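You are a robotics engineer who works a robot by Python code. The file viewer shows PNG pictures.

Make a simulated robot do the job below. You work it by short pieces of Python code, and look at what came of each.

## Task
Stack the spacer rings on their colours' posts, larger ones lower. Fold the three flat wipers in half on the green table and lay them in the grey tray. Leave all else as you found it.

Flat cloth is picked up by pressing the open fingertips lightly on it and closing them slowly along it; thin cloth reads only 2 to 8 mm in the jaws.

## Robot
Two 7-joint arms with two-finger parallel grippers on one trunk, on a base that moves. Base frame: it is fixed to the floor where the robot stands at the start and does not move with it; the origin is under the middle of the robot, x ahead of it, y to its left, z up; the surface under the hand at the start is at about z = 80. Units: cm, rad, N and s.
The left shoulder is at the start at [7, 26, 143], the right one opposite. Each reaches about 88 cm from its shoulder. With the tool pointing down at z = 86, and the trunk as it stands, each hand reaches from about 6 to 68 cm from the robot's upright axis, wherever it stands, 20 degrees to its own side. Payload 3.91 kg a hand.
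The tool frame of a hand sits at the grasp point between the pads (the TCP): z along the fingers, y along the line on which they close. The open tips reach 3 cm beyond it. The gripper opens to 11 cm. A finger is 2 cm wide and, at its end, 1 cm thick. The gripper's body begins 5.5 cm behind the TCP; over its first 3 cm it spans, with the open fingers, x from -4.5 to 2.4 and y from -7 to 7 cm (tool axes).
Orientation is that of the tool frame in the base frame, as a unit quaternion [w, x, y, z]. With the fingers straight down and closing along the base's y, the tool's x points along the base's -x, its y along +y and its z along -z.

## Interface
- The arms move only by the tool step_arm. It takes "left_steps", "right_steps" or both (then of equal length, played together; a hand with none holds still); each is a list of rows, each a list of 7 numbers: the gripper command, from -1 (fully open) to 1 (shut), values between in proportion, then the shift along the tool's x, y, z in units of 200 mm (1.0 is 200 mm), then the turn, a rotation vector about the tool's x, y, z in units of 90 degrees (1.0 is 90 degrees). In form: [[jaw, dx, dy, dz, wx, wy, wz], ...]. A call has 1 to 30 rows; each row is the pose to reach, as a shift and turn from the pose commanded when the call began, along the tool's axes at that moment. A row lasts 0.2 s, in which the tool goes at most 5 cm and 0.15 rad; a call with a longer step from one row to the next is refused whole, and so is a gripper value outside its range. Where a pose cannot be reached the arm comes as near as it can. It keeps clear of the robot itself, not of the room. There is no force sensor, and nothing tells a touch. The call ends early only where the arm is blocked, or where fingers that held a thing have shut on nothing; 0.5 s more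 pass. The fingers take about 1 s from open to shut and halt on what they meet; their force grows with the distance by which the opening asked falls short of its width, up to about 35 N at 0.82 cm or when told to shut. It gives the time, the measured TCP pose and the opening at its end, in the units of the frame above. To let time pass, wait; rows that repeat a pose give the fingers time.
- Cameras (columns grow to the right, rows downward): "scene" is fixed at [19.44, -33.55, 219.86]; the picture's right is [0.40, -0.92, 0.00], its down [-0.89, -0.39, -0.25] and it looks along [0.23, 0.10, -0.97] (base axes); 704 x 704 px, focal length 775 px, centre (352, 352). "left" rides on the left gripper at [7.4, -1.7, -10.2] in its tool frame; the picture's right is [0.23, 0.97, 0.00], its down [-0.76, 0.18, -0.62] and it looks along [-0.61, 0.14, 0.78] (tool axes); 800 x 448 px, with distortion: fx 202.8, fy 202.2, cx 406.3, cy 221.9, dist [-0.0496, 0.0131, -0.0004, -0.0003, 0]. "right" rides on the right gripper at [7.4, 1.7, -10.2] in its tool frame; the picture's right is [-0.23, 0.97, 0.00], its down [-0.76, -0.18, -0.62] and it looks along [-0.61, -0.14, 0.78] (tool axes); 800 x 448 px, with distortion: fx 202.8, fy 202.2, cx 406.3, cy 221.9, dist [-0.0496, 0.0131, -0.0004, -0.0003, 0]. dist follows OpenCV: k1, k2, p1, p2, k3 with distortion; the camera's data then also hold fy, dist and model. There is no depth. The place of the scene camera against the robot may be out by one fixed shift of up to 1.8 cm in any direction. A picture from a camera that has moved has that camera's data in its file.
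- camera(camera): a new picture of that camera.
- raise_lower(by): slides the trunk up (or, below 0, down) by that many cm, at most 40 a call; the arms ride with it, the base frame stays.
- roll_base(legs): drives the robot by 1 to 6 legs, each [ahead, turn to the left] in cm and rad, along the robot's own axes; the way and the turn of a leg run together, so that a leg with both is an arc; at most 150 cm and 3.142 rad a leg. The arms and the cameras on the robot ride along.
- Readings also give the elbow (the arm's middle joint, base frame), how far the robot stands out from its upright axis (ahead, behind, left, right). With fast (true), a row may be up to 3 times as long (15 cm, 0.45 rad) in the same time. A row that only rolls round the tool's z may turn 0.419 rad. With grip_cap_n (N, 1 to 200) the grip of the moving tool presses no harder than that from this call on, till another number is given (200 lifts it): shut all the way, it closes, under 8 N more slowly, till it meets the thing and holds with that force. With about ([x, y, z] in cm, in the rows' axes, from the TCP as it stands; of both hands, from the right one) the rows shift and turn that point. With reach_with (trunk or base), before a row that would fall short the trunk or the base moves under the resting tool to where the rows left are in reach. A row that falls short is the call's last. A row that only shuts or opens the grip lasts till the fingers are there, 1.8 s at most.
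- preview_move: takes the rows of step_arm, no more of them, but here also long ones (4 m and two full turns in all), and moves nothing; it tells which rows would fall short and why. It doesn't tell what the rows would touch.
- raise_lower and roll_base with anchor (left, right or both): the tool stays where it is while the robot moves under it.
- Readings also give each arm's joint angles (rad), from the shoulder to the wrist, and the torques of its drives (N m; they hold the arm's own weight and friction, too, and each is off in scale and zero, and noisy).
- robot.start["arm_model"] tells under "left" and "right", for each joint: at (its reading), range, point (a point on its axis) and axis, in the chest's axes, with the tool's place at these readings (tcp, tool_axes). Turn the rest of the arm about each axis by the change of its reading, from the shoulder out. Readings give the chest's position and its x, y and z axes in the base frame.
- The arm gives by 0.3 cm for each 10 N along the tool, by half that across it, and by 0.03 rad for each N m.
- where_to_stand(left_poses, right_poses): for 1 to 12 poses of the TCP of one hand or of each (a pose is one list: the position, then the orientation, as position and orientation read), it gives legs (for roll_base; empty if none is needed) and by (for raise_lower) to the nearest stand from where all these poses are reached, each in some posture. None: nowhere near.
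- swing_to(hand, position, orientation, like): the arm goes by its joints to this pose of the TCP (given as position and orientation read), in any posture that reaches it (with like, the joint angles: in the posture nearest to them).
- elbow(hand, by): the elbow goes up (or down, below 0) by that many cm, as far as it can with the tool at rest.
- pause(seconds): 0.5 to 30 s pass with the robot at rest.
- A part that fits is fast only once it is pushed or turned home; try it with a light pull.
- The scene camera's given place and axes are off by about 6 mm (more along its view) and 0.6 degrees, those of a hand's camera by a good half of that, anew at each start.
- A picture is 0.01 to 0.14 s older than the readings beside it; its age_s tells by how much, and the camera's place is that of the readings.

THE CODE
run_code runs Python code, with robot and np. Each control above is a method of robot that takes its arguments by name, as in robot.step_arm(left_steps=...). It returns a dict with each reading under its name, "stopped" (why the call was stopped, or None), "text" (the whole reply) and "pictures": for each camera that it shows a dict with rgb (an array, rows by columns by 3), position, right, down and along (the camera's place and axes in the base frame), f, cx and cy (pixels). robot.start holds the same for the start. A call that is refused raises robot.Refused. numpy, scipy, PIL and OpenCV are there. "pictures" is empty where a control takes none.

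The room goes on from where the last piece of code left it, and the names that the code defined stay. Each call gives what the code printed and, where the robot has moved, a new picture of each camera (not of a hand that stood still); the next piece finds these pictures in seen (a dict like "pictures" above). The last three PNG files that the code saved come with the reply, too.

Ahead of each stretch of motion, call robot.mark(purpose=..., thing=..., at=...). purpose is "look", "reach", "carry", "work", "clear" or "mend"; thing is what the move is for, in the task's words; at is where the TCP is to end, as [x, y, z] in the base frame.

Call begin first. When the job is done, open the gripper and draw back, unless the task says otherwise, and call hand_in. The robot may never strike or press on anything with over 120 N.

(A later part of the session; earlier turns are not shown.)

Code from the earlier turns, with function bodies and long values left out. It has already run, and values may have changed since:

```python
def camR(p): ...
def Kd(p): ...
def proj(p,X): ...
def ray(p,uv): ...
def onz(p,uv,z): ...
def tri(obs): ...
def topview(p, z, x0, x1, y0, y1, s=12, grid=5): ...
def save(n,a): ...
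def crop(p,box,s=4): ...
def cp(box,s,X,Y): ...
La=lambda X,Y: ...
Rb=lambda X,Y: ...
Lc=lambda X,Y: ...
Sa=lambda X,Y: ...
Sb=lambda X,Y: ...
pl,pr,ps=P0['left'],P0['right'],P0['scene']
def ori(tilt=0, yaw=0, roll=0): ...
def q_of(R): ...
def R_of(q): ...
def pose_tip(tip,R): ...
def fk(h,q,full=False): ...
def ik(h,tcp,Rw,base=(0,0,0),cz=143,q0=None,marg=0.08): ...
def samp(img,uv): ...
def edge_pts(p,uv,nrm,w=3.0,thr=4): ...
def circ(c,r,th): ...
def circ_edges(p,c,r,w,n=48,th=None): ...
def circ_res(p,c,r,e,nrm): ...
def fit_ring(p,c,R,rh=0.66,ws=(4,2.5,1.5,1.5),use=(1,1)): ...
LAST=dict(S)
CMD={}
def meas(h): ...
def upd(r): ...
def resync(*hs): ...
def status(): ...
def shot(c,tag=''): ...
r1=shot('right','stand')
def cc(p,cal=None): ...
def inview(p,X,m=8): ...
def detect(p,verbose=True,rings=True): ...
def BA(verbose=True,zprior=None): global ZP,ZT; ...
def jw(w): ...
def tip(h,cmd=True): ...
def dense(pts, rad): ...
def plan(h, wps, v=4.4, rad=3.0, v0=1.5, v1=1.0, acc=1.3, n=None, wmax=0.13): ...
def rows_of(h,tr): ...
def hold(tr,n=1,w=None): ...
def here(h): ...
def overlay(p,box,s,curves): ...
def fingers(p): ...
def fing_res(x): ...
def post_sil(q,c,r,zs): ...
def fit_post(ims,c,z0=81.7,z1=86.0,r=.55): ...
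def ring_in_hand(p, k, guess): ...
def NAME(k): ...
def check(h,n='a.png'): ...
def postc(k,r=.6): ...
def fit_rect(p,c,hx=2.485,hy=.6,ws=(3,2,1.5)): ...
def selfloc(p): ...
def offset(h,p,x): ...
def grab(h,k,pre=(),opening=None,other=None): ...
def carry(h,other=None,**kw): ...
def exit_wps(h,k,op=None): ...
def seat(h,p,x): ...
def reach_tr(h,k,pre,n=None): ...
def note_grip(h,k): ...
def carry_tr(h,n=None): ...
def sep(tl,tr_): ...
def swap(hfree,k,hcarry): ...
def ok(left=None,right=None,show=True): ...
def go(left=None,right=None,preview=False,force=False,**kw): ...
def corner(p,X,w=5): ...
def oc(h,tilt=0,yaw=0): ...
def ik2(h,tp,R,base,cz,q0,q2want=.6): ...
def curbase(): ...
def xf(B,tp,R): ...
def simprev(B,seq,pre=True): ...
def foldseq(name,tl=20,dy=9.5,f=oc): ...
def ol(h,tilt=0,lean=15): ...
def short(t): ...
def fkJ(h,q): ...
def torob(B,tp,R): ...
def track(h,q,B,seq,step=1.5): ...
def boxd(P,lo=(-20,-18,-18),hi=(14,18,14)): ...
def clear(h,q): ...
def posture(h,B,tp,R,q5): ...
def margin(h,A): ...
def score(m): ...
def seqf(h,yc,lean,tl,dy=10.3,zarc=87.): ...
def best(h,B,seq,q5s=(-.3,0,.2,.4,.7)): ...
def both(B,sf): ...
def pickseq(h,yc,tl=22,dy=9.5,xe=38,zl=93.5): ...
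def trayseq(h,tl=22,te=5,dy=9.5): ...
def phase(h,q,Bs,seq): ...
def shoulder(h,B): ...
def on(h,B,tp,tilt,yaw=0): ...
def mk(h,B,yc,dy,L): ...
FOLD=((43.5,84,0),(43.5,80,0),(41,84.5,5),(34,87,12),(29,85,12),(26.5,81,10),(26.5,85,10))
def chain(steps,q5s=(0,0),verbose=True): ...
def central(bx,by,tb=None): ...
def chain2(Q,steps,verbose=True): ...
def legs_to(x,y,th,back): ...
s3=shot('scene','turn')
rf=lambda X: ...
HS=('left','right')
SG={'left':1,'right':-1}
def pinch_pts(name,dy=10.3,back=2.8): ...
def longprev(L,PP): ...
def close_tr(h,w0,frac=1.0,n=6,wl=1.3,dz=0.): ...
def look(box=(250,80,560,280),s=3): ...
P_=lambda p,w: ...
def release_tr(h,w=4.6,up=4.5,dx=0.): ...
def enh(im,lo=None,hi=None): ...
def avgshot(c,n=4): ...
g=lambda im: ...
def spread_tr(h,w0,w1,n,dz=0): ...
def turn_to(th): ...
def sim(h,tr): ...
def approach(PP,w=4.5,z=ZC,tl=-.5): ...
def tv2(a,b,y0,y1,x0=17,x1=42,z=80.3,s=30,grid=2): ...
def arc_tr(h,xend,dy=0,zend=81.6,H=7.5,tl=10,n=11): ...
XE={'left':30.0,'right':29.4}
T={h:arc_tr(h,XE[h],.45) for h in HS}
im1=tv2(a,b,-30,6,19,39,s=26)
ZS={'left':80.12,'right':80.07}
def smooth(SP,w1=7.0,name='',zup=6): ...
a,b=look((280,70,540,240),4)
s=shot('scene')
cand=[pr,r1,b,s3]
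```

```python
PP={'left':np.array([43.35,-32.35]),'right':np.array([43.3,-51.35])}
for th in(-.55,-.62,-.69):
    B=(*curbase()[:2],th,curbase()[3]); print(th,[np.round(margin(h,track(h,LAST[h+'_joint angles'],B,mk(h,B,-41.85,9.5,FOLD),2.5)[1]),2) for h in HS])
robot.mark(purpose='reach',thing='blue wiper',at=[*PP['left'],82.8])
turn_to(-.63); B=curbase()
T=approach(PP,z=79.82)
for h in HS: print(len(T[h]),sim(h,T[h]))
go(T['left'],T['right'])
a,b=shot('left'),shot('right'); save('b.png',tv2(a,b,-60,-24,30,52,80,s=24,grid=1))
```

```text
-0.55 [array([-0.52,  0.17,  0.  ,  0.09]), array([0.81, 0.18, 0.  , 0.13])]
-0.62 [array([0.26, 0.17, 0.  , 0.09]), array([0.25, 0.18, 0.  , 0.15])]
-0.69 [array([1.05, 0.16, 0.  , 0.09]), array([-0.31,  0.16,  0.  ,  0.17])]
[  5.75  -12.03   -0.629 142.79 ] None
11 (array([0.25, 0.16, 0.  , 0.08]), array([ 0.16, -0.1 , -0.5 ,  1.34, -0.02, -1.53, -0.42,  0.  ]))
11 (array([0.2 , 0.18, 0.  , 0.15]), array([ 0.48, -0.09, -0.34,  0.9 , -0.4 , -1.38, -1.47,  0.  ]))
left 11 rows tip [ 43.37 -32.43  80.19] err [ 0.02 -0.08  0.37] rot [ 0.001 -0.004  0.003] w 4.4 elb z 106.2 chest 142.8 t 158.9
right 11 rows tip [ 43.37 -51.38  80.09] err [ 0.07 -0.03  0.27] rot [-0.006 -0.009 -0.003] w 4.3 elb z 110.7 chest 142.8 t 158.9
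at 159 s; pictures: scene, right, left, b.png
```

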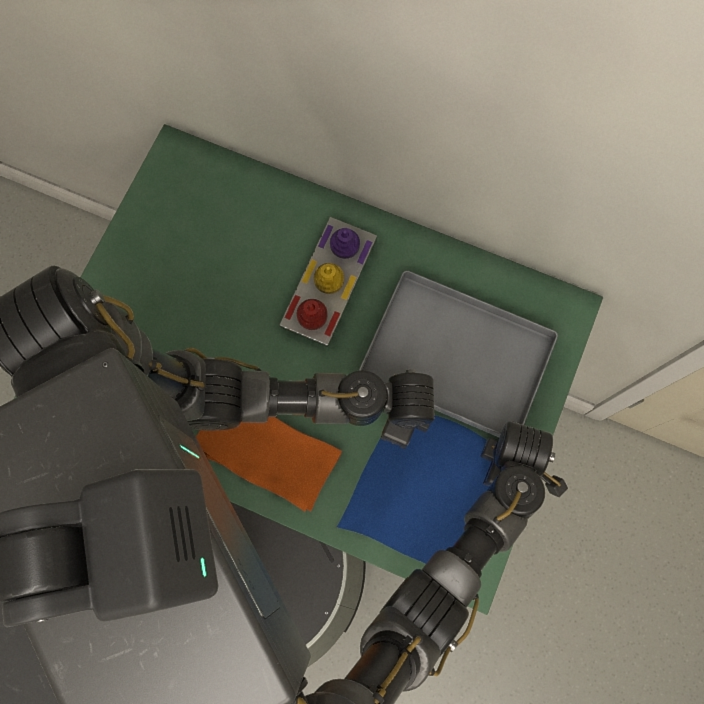

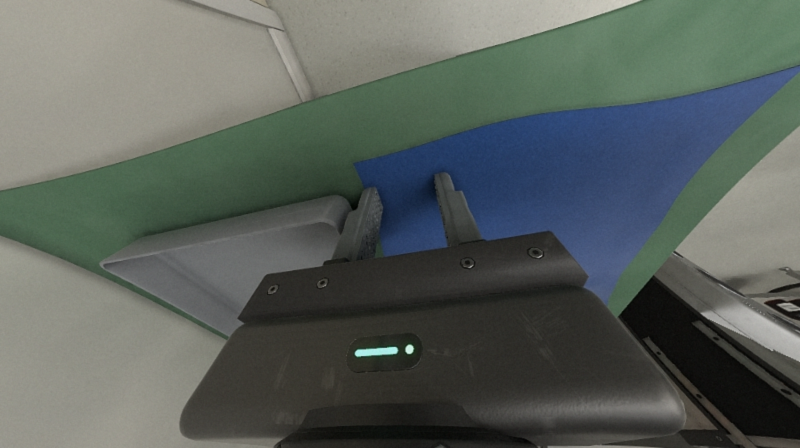

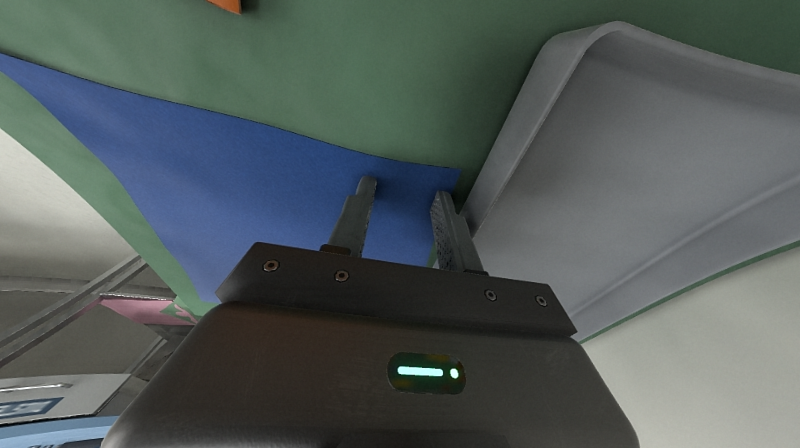

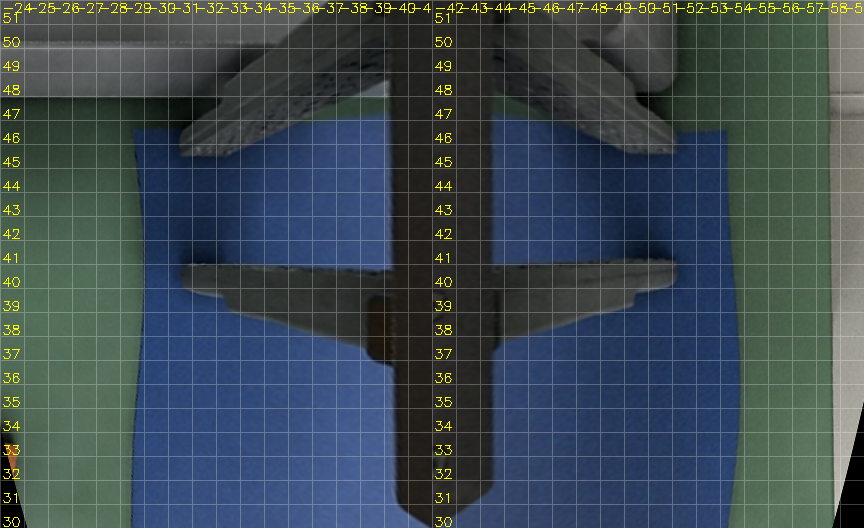

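```python
robot.mark(purpose='work',thing='blue wiper',at=[PP['left'][0]-1,PP['left'][1],82.8])
go(*[close_tr(h,4.5,frac=.5) for h in HS]); a,b=look()
save('b.png',tv2(a,b,-60,-24,17,47,80,s=24,grid=1))
```

```text
left 8 rows tip [ 42.69 -32.48  80.18] err [ 0.37 -0.13  0.36] rot [-0.    -0.006 -0.   ] w 0.48 elb z 106.1 chest 142.79 t 160.6
right 8 rows tip [ 42.61 -51.31  80.09] err [0.33 0.04 0.27] rot [-0.001 -0.004  0.003] w 0.22 elb z 110.2 chest 142.79 t 160.6
at 161 s; pictures: scene, right, left, a.png, b.png
```

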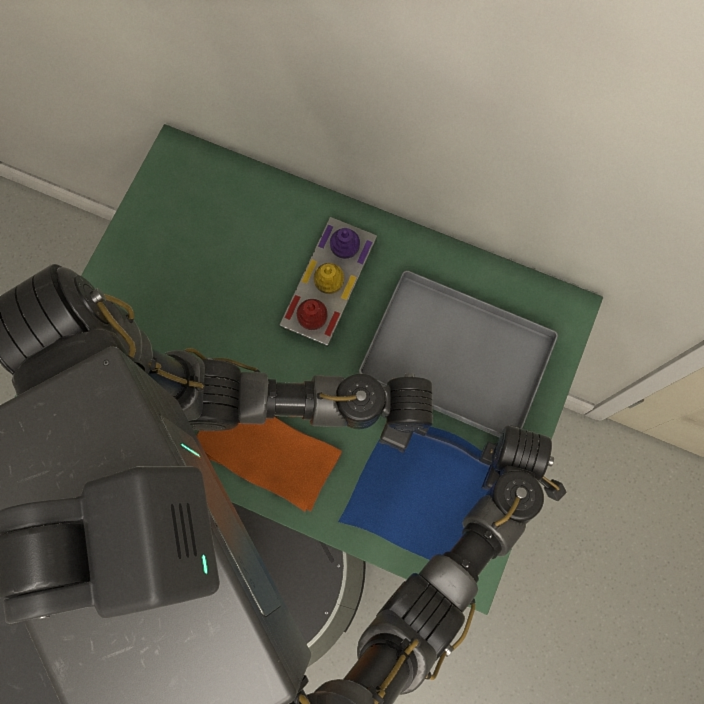

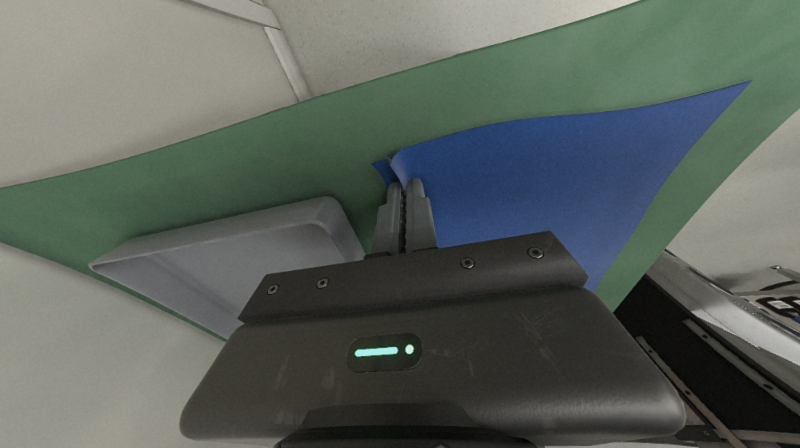

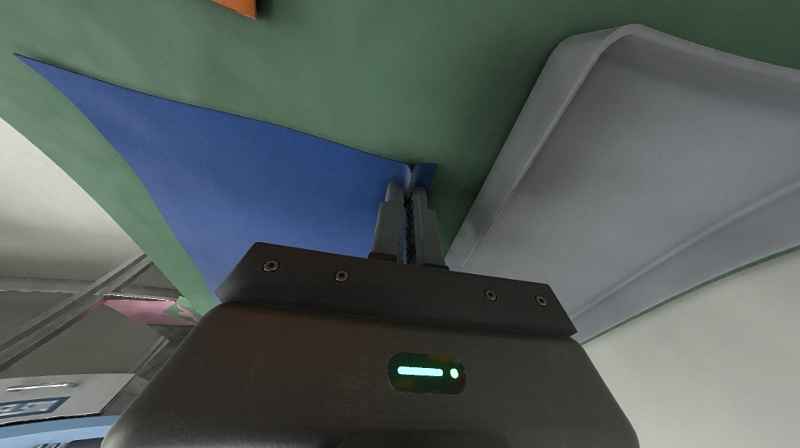

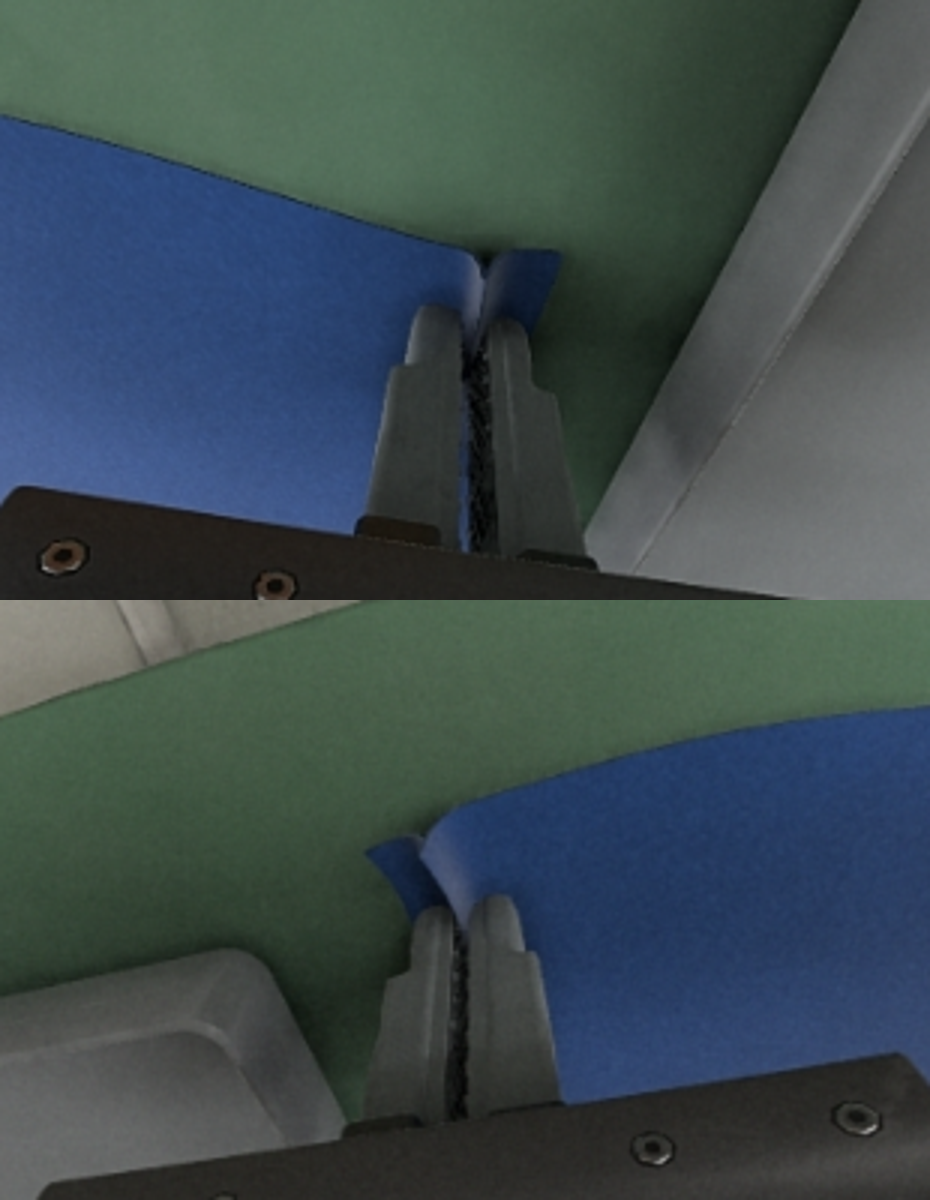

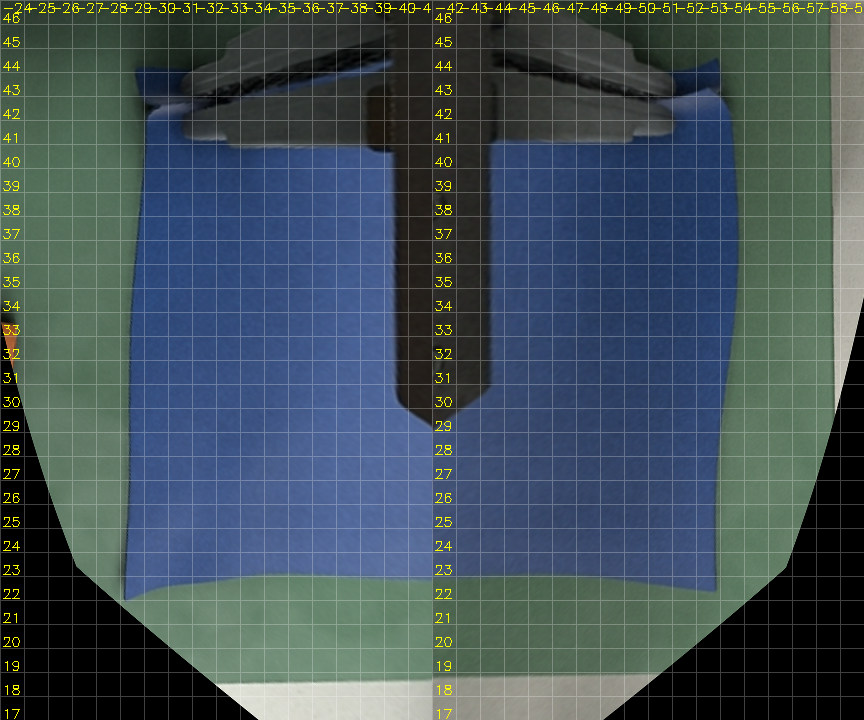

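```python
XE={'left':29.3,'right':29.6}
T={h:arc_tr(h,XE[h],.15 if h=='left' else .05) for h in HS}
for h in HS: print(sim(h,T[h]))
robot.mark(purpose='work',thing='blue wiper',at=T['left'][-1][0].tolist())
go(T['left'],T['right']); a,b=shot('left'),shot('right'); im1=tv2(a,b,-60,-24,19,39,s=26)
go(*[release_tr(h,4.6,2.6) for h in HS]); a,b=look((280,90,540,240),4)
save('b.png',np.vstack([im1,tv2(a,b,-60,-24,19,39,s=26)]))
```

```text
(array([0.44, 0.22, 0.  , 0.1 ]), array([-0.01,  0.01, -0.88,  1.63,  0.05, -1.44, -0.12,  0.  ]))
(array([0.99, 0.22, 0.  , 0.15]), array([ 0.  ,  0.07, -0.18,  1.64, -0.59, -1.43, -1.42,  0.  ]))
left 11 rows tip [ 29.24 -32.38  81.65] err [-0.06 -0.05  0.05] rot [-0.    -0.006  0.003] w 0.22 elb z 104.9 chest 142.8 t 163.3
right 11 rows tip [ 29.62 -51.28  81.59] err [ 0.02 -0.01 -0.01] rot [-0.002 -0.002  0.004] w 0.22 elb z 105.0 chest 142.8 t 163.3
left 4 rows tip [ 29.29 -32.33  84.18] err [-0.01 -0.   -0.02] rot [-0.002 -0.002  0.003] w 4.56 elb z 104.9 chest 142.79 t 165.0
right 4 rows tip [ 29.59 -51.22  84.2 ] err [-0.01  0.04 -0.  ] rot [-0.    -0.001  0.006] w 4.56 elb z 104.9 chest 142.79 t 165.0
at 165 s; pictures: scene, right, left, a.png, b.png
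```

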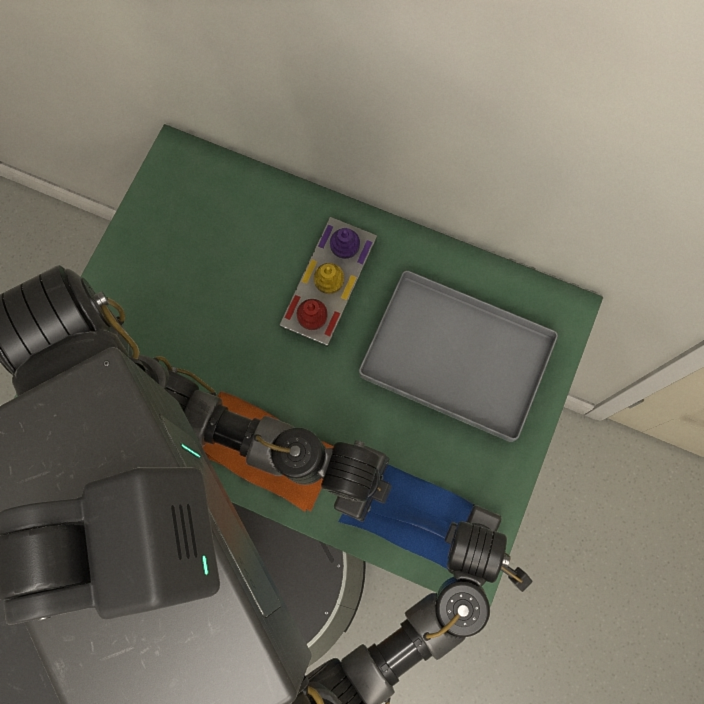

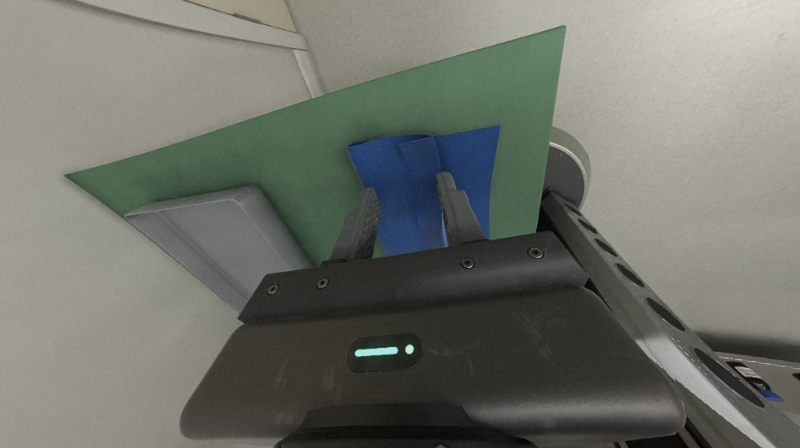

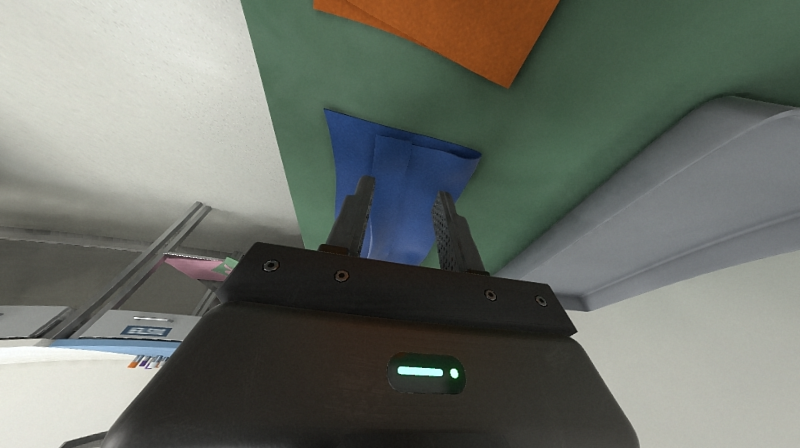

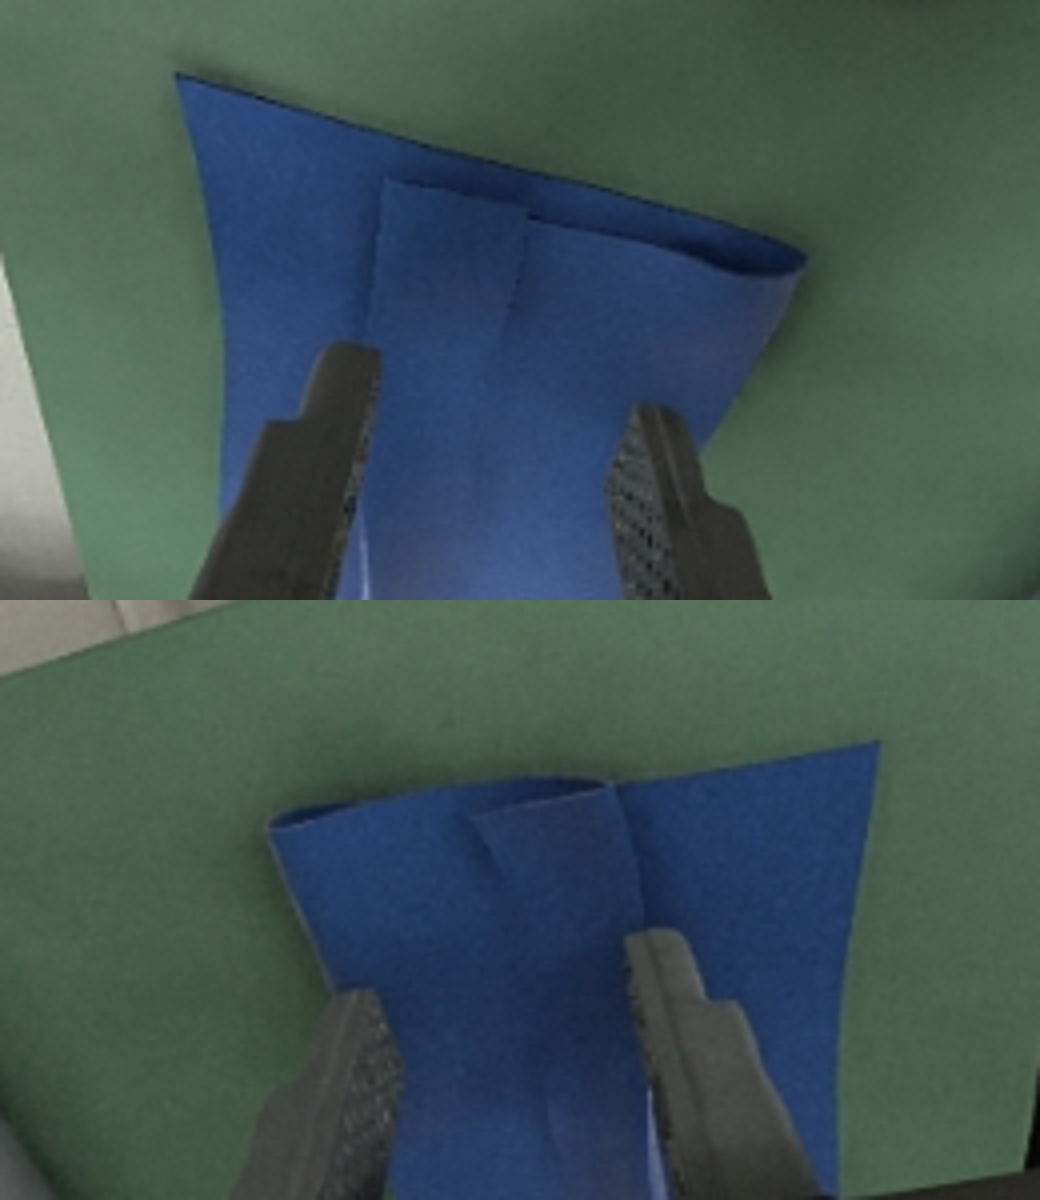

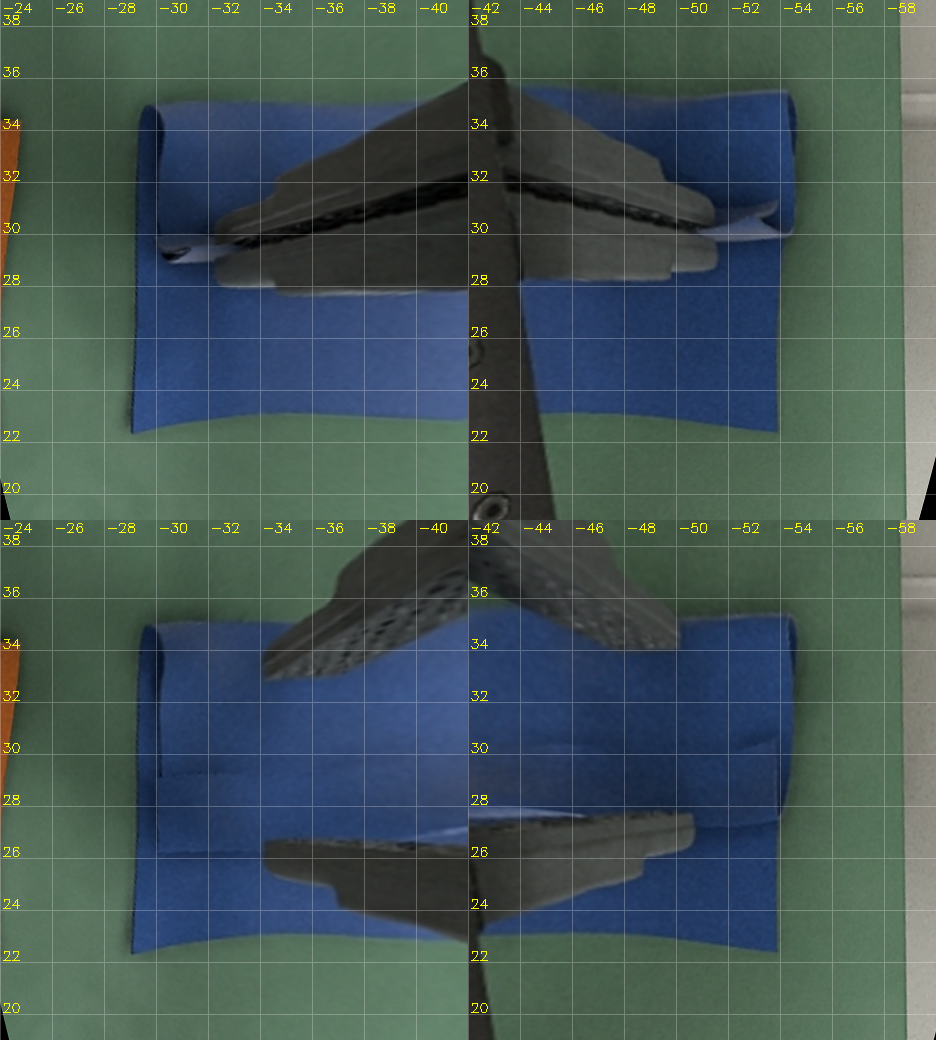

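```python
smooth({'left':np.array([31.2,-32.6]),'right':np.array([32.0,-51.0])},7.1,'blue wiper',zup=4.5)
a,b=look((280,70,540,240),4); s=shot('scene')
save('b.png',np.vstack([tv2(a,b,-60,-24,19,39,s=26),topview(cc(s),80.3,19,39,-60,-24,s=26,grid=2)]))
```

```text
left 7 rows tip [ 31.2  -32.6   80.28] err [-0.   -0.    0.16] rot [ 0.003 -0.003  0.006] w 0.67 elb z 105.5 chest 142.79 t 167.1
right 7 rows tip [ 32.04 -50.96  80.18] err [0.04 0.04 0.11] rot [-0.001 -0.005  0.   ] w 0.56 elb z 105.9 chest 142.79 t 167.1
left 12 rows tip [ 28.08 -32.88  84.7 ] err [0.02 0.03 0.  ] rot [ 0.001 -0.     0.   ] w 7.1 elb z 105.1 chest 142.79 t 170.2
right 12 rows tip [ 29.17 -51.15  84.68] err [ 0.03 -0.02  0.03] rot [-0.002  0.     0.003] w 7.06 elb z 105.1 chest 142.79 t 170.2
at 170 s; pictures: scene, right, left, a.png, b.png
```

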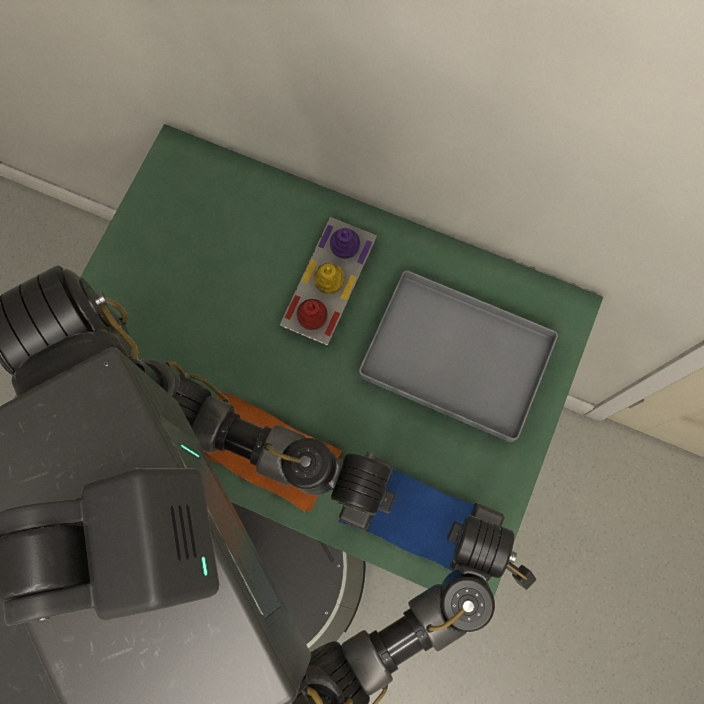

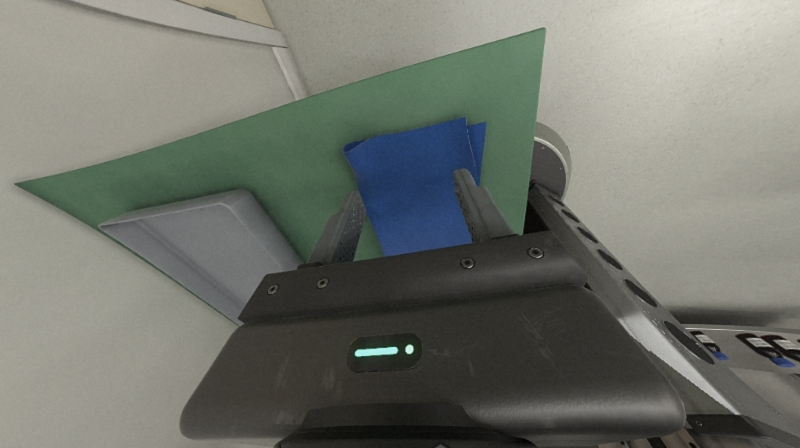

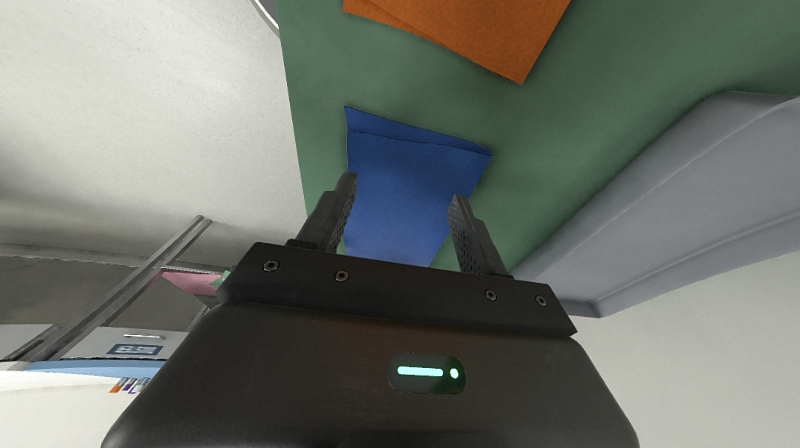

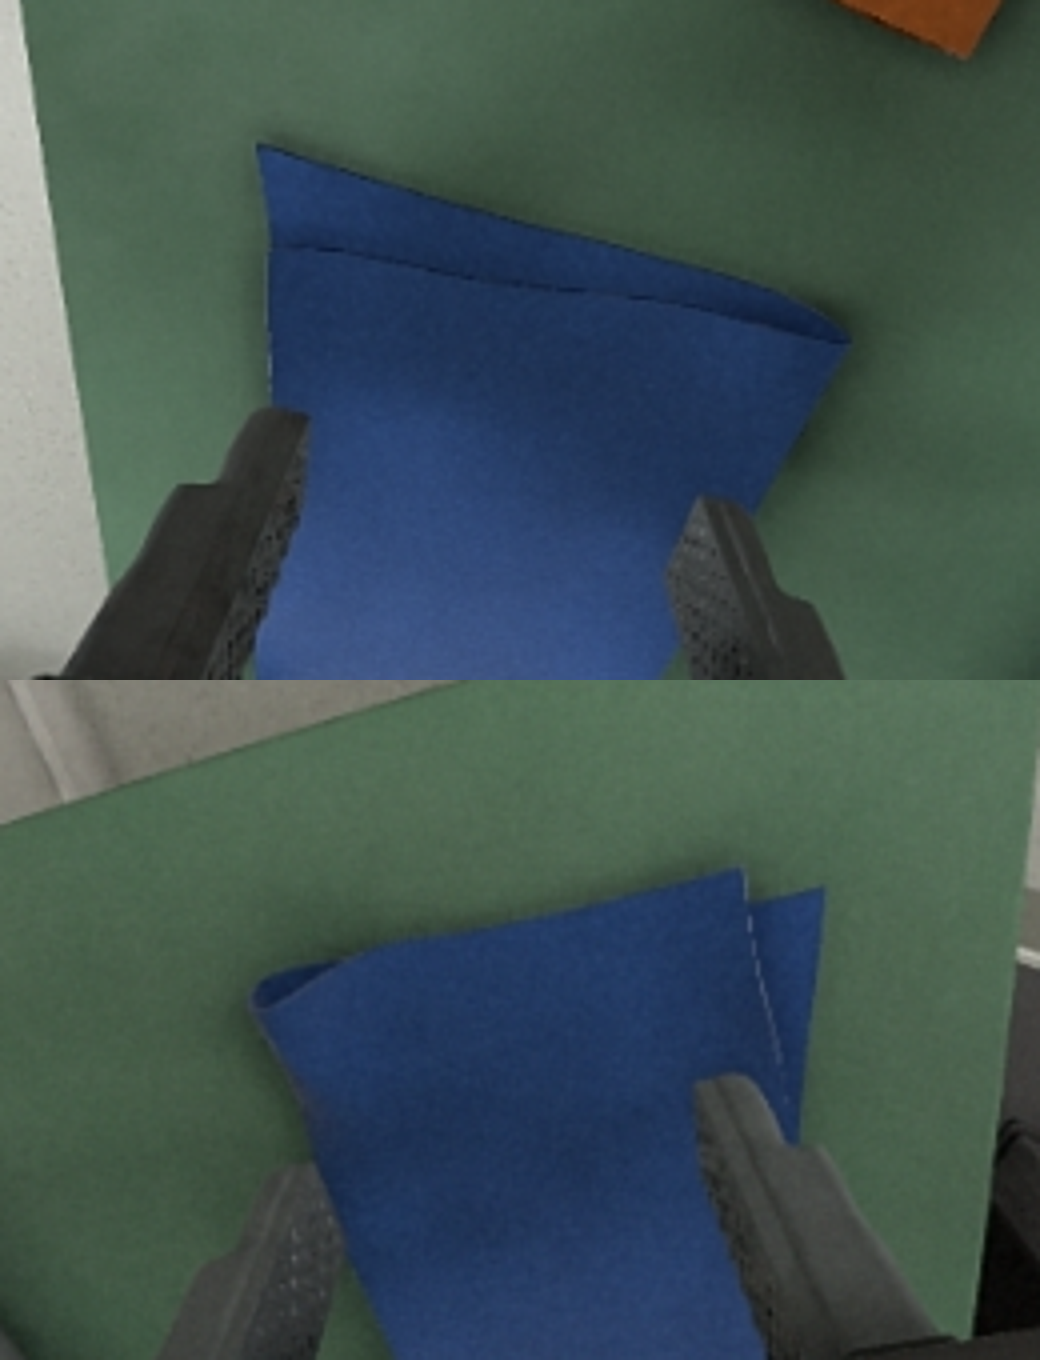

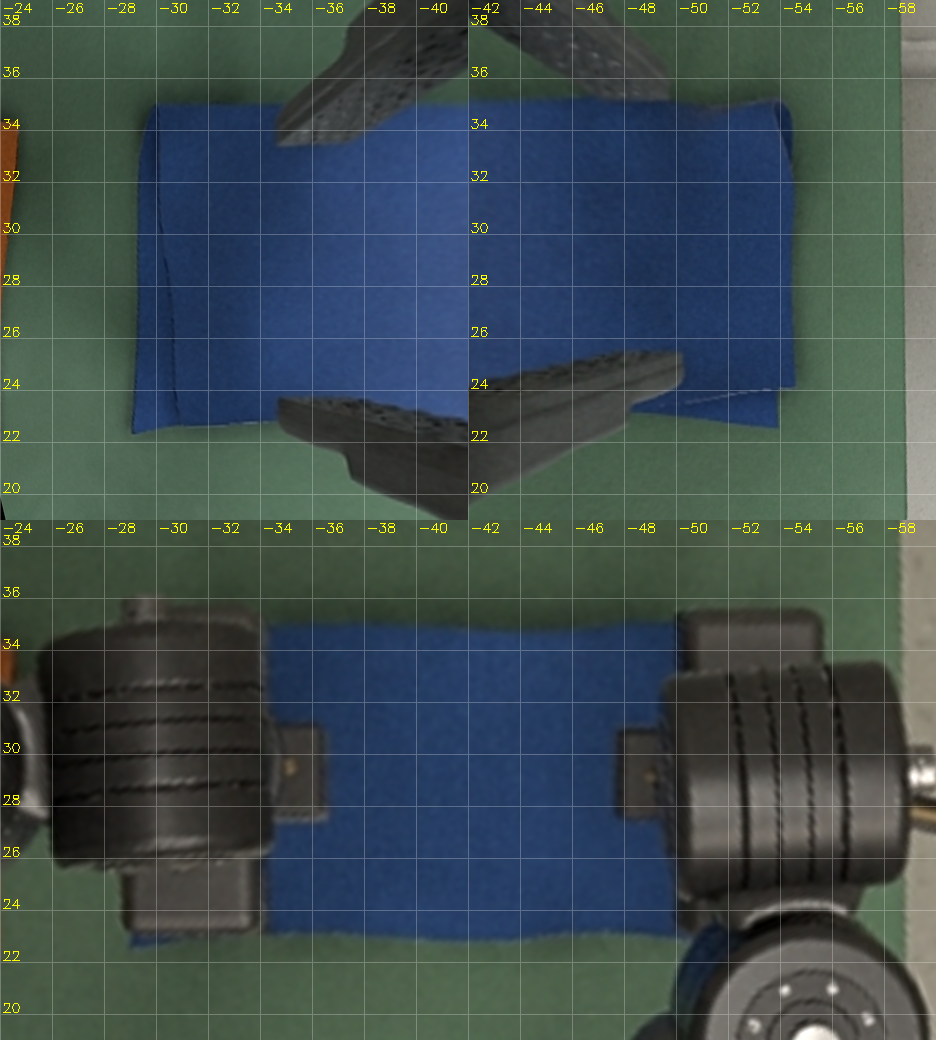

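```python
ZF={'left':80.0,'right':79.9}
def fold_pick(FP,name,w=3.7,frac=1.):
    # FP: (x of the fold, y) for each hand
    PP={h:np.array([FP[h][0]+.7-w/2,FP[h][1]]) for h in HS}
    f=lambda h,n:plan(h,[(np.r_[PP[h],83.3],oc(h,-4),w),(np.r_[PP[h],ZF[h]],oc(h,-4),w)],v1=.35,rad=1.5,n=n)
    n=max(len(f(h,None)) for h in HS); T={h:f(h,n) for h in HS}
    for h in HS: print(sim(h,T[h]))
    robot.mark(purpose='reach',thing=name,at=[*PP['left'],83])
    go(T['left'],T['right'])
    a,b=shot('left'),shot('right'); im=np.vstack([crop(a,(300,110,520,230),4),crop(b,(300,110,520,230),4)])
    for h in HS:
        a0=tip(h); R=CMD[h][1]; u=R[:,1]*np.sign(R[0,1])
        T[h]=[(a0-u*(w-max(x,.5))/2*frac-3*R[:,2],R,jw(x)) for x in list(np.linspace(w,1.3,5)[1:])+[0,0]]
    go(T['left'],T['right'])
    a,b=shot('left'),shot('right'); save('a.png',np.hstack([im,np.vstack([crop(a,(300,110,520,230),4),crop(b,(300,110,520,230),4)])])); return a,b
a,b=fold_pick({'left':(35.0,-32.9),'right':(35.05,-50.9)},'blue wiper')
save('b.png',tv2(a,b,-60,-24,19,39,s=26))
```

```text
(array([-0.46,  0.17,  0.  ,  0.08]), array([ 0.06, -0.13, -0.64,  1.42, -0.01, -1.57, -0.29,  0.  ]))
(array([1.37, 0.21, 0.  , 0.13]), array([ 0.24, -0.03, -0.21,  1.27, -0.6 , -1.57, -1.39,  0.  ]))
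left 5 rows tip [ 33.83 -32.89  80.23] err [-0.02  0.01  0.23] rot [ 0.    -0.002  0.004] w 3.7 elb z 105.7 chest 142.81 t 171.6
right 5 rows tip [ 33.93 -50.94  80.13] err [ 0.03 -0.04  0.23] rot [-0.003 -0.002  0.   ] w 3.65 elb z 106.9 chest 142.81 t 171.6
left 6 rows tip [ 32.37 -32.96  80.25] err [ 0.12 -0.06  0.14] rot [ 0.004 -0.003  0.004] w 0.55 elb z 105.7 chest 142.79 t 173.0
right 6 rows tip [ 32.66 -50.87  80.38] err [0.36 0.03 0.36] rot [-0.003 -0.008  0.   ] w 0.52 elb z 106.4 chest 142.79 t 173.0
at 173 s; pictures: scene, right, left, a.png, b.png
```

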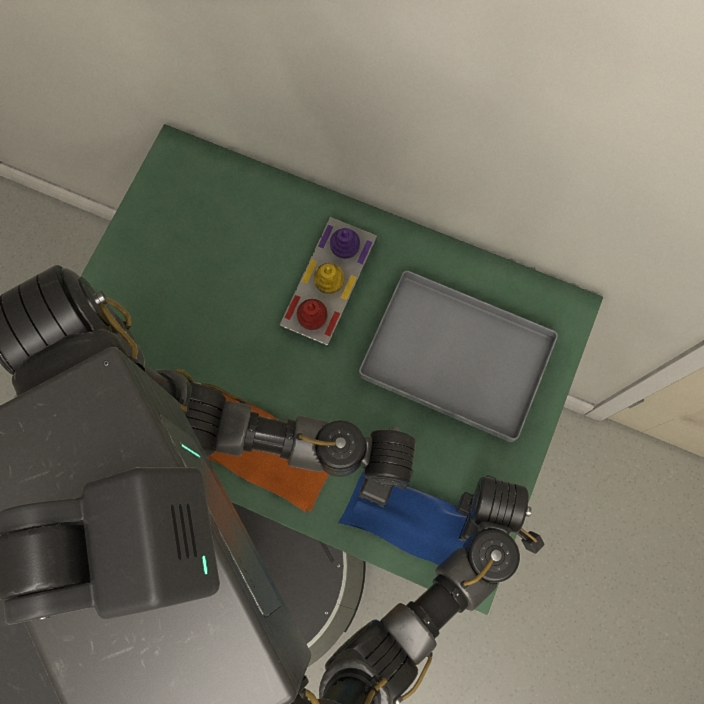

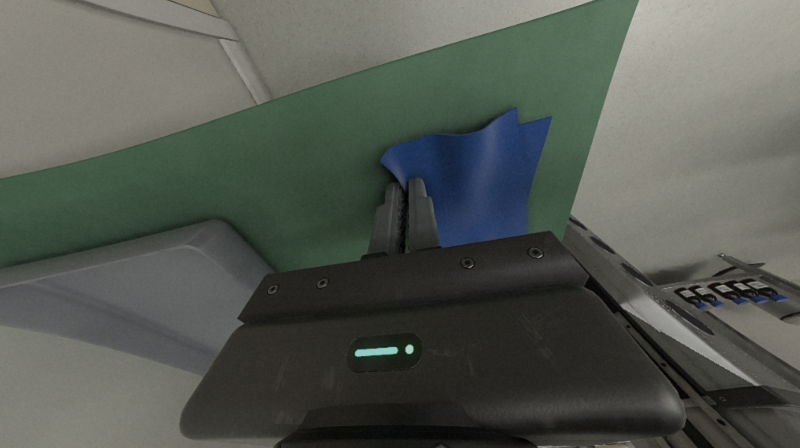

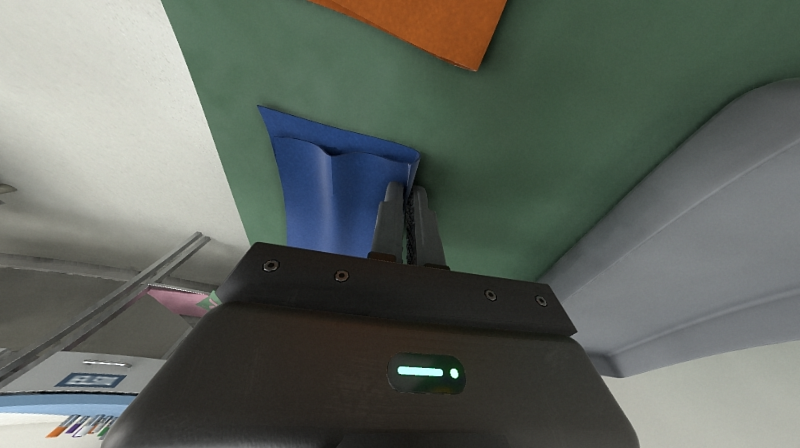

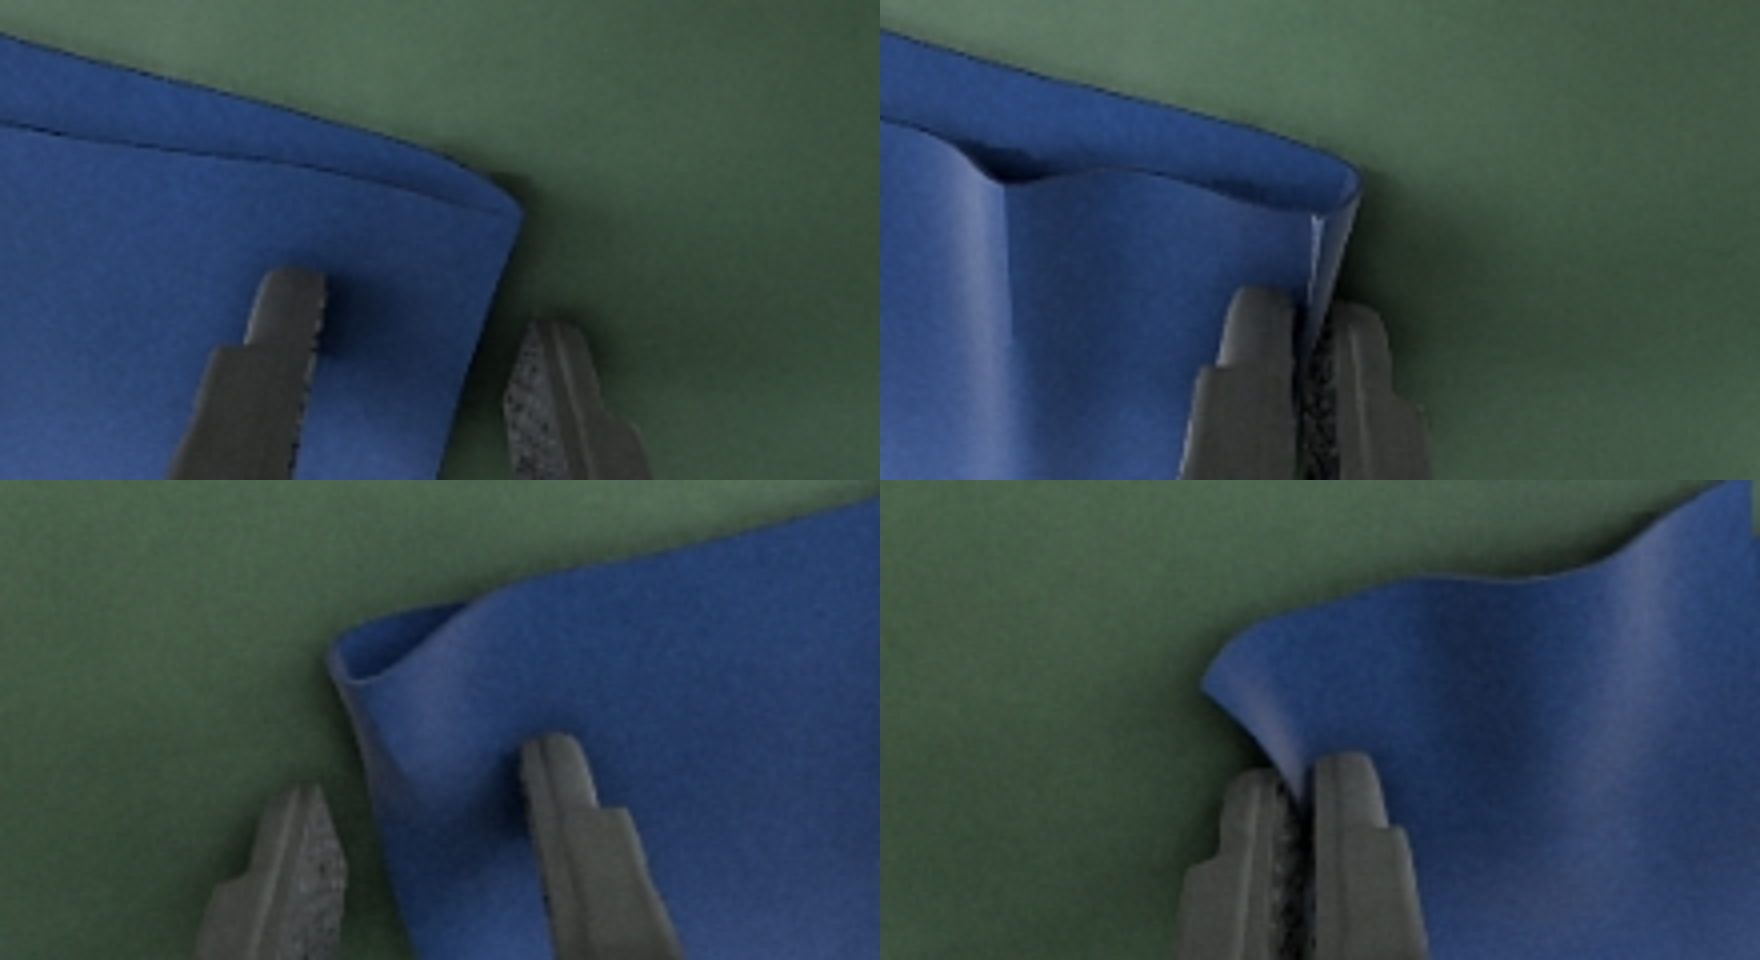

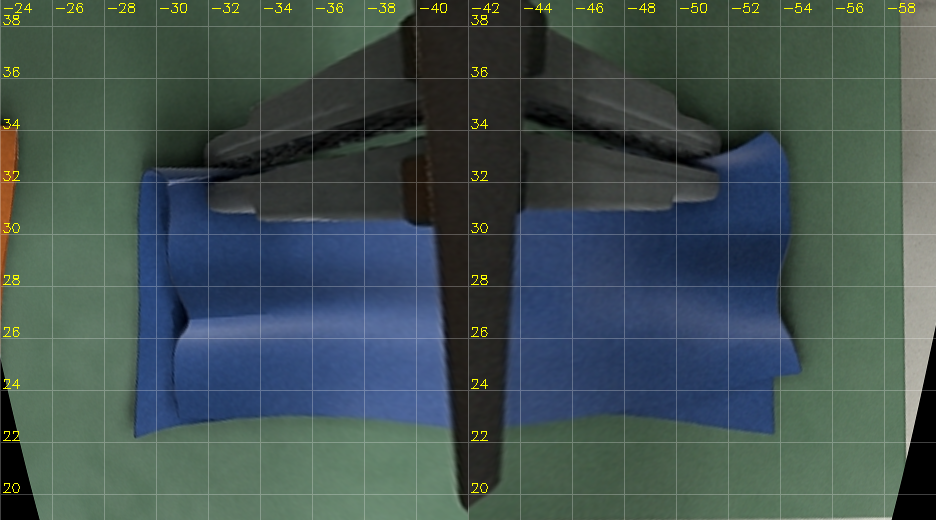

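```python
def arcend(C,d,t):
    if abs(t)<1e-6: return (C[0]+d*np.cos(C[2]),C[1]+d*np.sin(C[2]),C[2],C[3])
    ch=2*d/t*np.sin(t/2); return (C[0]+ch*np.cos(C[2]+t/2),C[1]+ch*np.sin(C[2]+t/2),C[2]+t,C[3])
TY=-36.75
def lay_seq(h,B,dy=9.,x0=52.,dz=0.,L=10.3,yc=TY):
    y=yc+SG[h]*dy; z0=80.2+dz+L
    return [((x,y,z),on(h,B,(x,y),t)) for x,z,t in((x0-.5,94.6,24),(x0,z0+.3,22),(x0+1.8,z0-.9,20),(x0+L*.55,z0-L*.42,14),(x0+L+.4,81.4+dz,8))]
def lift_seq(h,B,dx=3,dy=0,tl=24,z=94.6):
    a=tip(h)
    return [(p,on(h,B,p,t)) for p,t in((a+[-.5,0,4],5),(a+[-.5,dy*.3,9.5],16),(np.r_[a[0]+dx,a[1]+dy,z],tl))]
C=curbase(); Q={}
for h in HS:
    o,A=track(h,LAST[h+'_joint angles'],C,lift_seq(h,C),2); Q[h]=o[-1][:7]; print(h,np.round(margin(h,A),2),o[-1])
for d,t in((9,.2),(9,.3),(11,.2),(11,.3),(11,.4),(13,.2),(13,.3)):
    B=arcend(C,d,t); print(d,t,np.round(B,2),'col %.1f'%(B[0]-6*np.cos(B[2])+11.5*abs(np.sin(B[2]))),[np.round(margin(h,track(h,Q[h],B,lay_seq(h,B),2)[1]),2) for h in HS])
```

```text
left [0.06 0.15 0.   0.07] [-0.05   0.052 -0.731  2.065  0.027 -1.575 -0.237  0.   ]
right [0.71 0.17 0.   0.09] [ 0.009 -0.132 -0.01   1.972 -0.731 -1.585 -1.484  0.   ]
9 0.2 [ 13.51 -16.52  -0.43 142.79] col 12.8 [array([1.07, 0.13, 0.  , 0.09]), array([0.49, 0.18, 0.  , 0.16])]
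9 0.3 [ 13.71 -16.12  -0.33 142.79] col 11.7 [array([-0.13,  0.16,  0.  ,  0.1 ]), array([0.45, 0.17, 0.  , 0.13])]
11 0.2 [ 15.24 -17.53  -0.43 142.79] col 14.5 [array([1.39, 0.09, 0.  , 0.09]), array([0.4 , 0.17, 0.  , 0.14])]
11 0.3 [ 15.48 -17.04  -0.33 142.79] col 13.5 [array([0.27, 0.15, 0.  , 0.1 ]), array([0.21, 0.13, 0.  , 0.12])]
11 0.4 [ 15.69 -16.53  -0.23 142.79] col 12.4 [array([-0.75,  0.15,  0.  ,  0.11]), array([-0.41,  0.06,  0.  ,  0.11])]
13 0.2 [ 16.96 -18.53  -0.43 142.79] col 16.3 [array([1.7 , 0.04, 0.  , 0.08]), array([0.22, 0.16, 0.  , 0.13])]
13 0.3 [ 17.25 -17.95  -0.33 142.79] col 15.3 [array([0.69, 0.11, 0.  , 0.09]), array([-0.05,  0.08,  0.  ,  0.12])]
at 173 s; pictures: none, as the robot has not moved
```

```python
def seq_tr(seqs,v=3.2,v1=.8,rad=2.5,v0=1.2,acc=.8):
    f=lambda h,n:plan(h,[(p,R,None) for p,R in seqs[h]],v=v,v0=v0,v1=v1,rad=rad,n=n,acc=acc,wmax=.11)
    n=max(len(f(h,None)) for h in HS); return {h:f(h,n) for h in HS}
T=seq_tr({h:lift_seq(h,curbase()) for h in HS})
robot.mark(purpose='carry',thing='blue wiper',at=T['left'][-1][0].tolist())
go(T['left'],T['right']); a,b=look((200,0,620,260),3)
```

```text
left 7 rows tip [ 35.28 -32.84  94.63] err [0.03 0.06 0.03] rot [ 0.001 -0.001  0.   ] w 0.22 elb z 104.9 chest 142.83 t 174.9
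right 7 rows tip [ 35.31 -50.84  94.6 ] err [ 0.01  0.06 -0.  ] rot [0.    0.004 0.003] w 0.22 elb z 105.3 chest 142.83 t 174.9
at 175 s; pictures: scene, right, left, a.png
```

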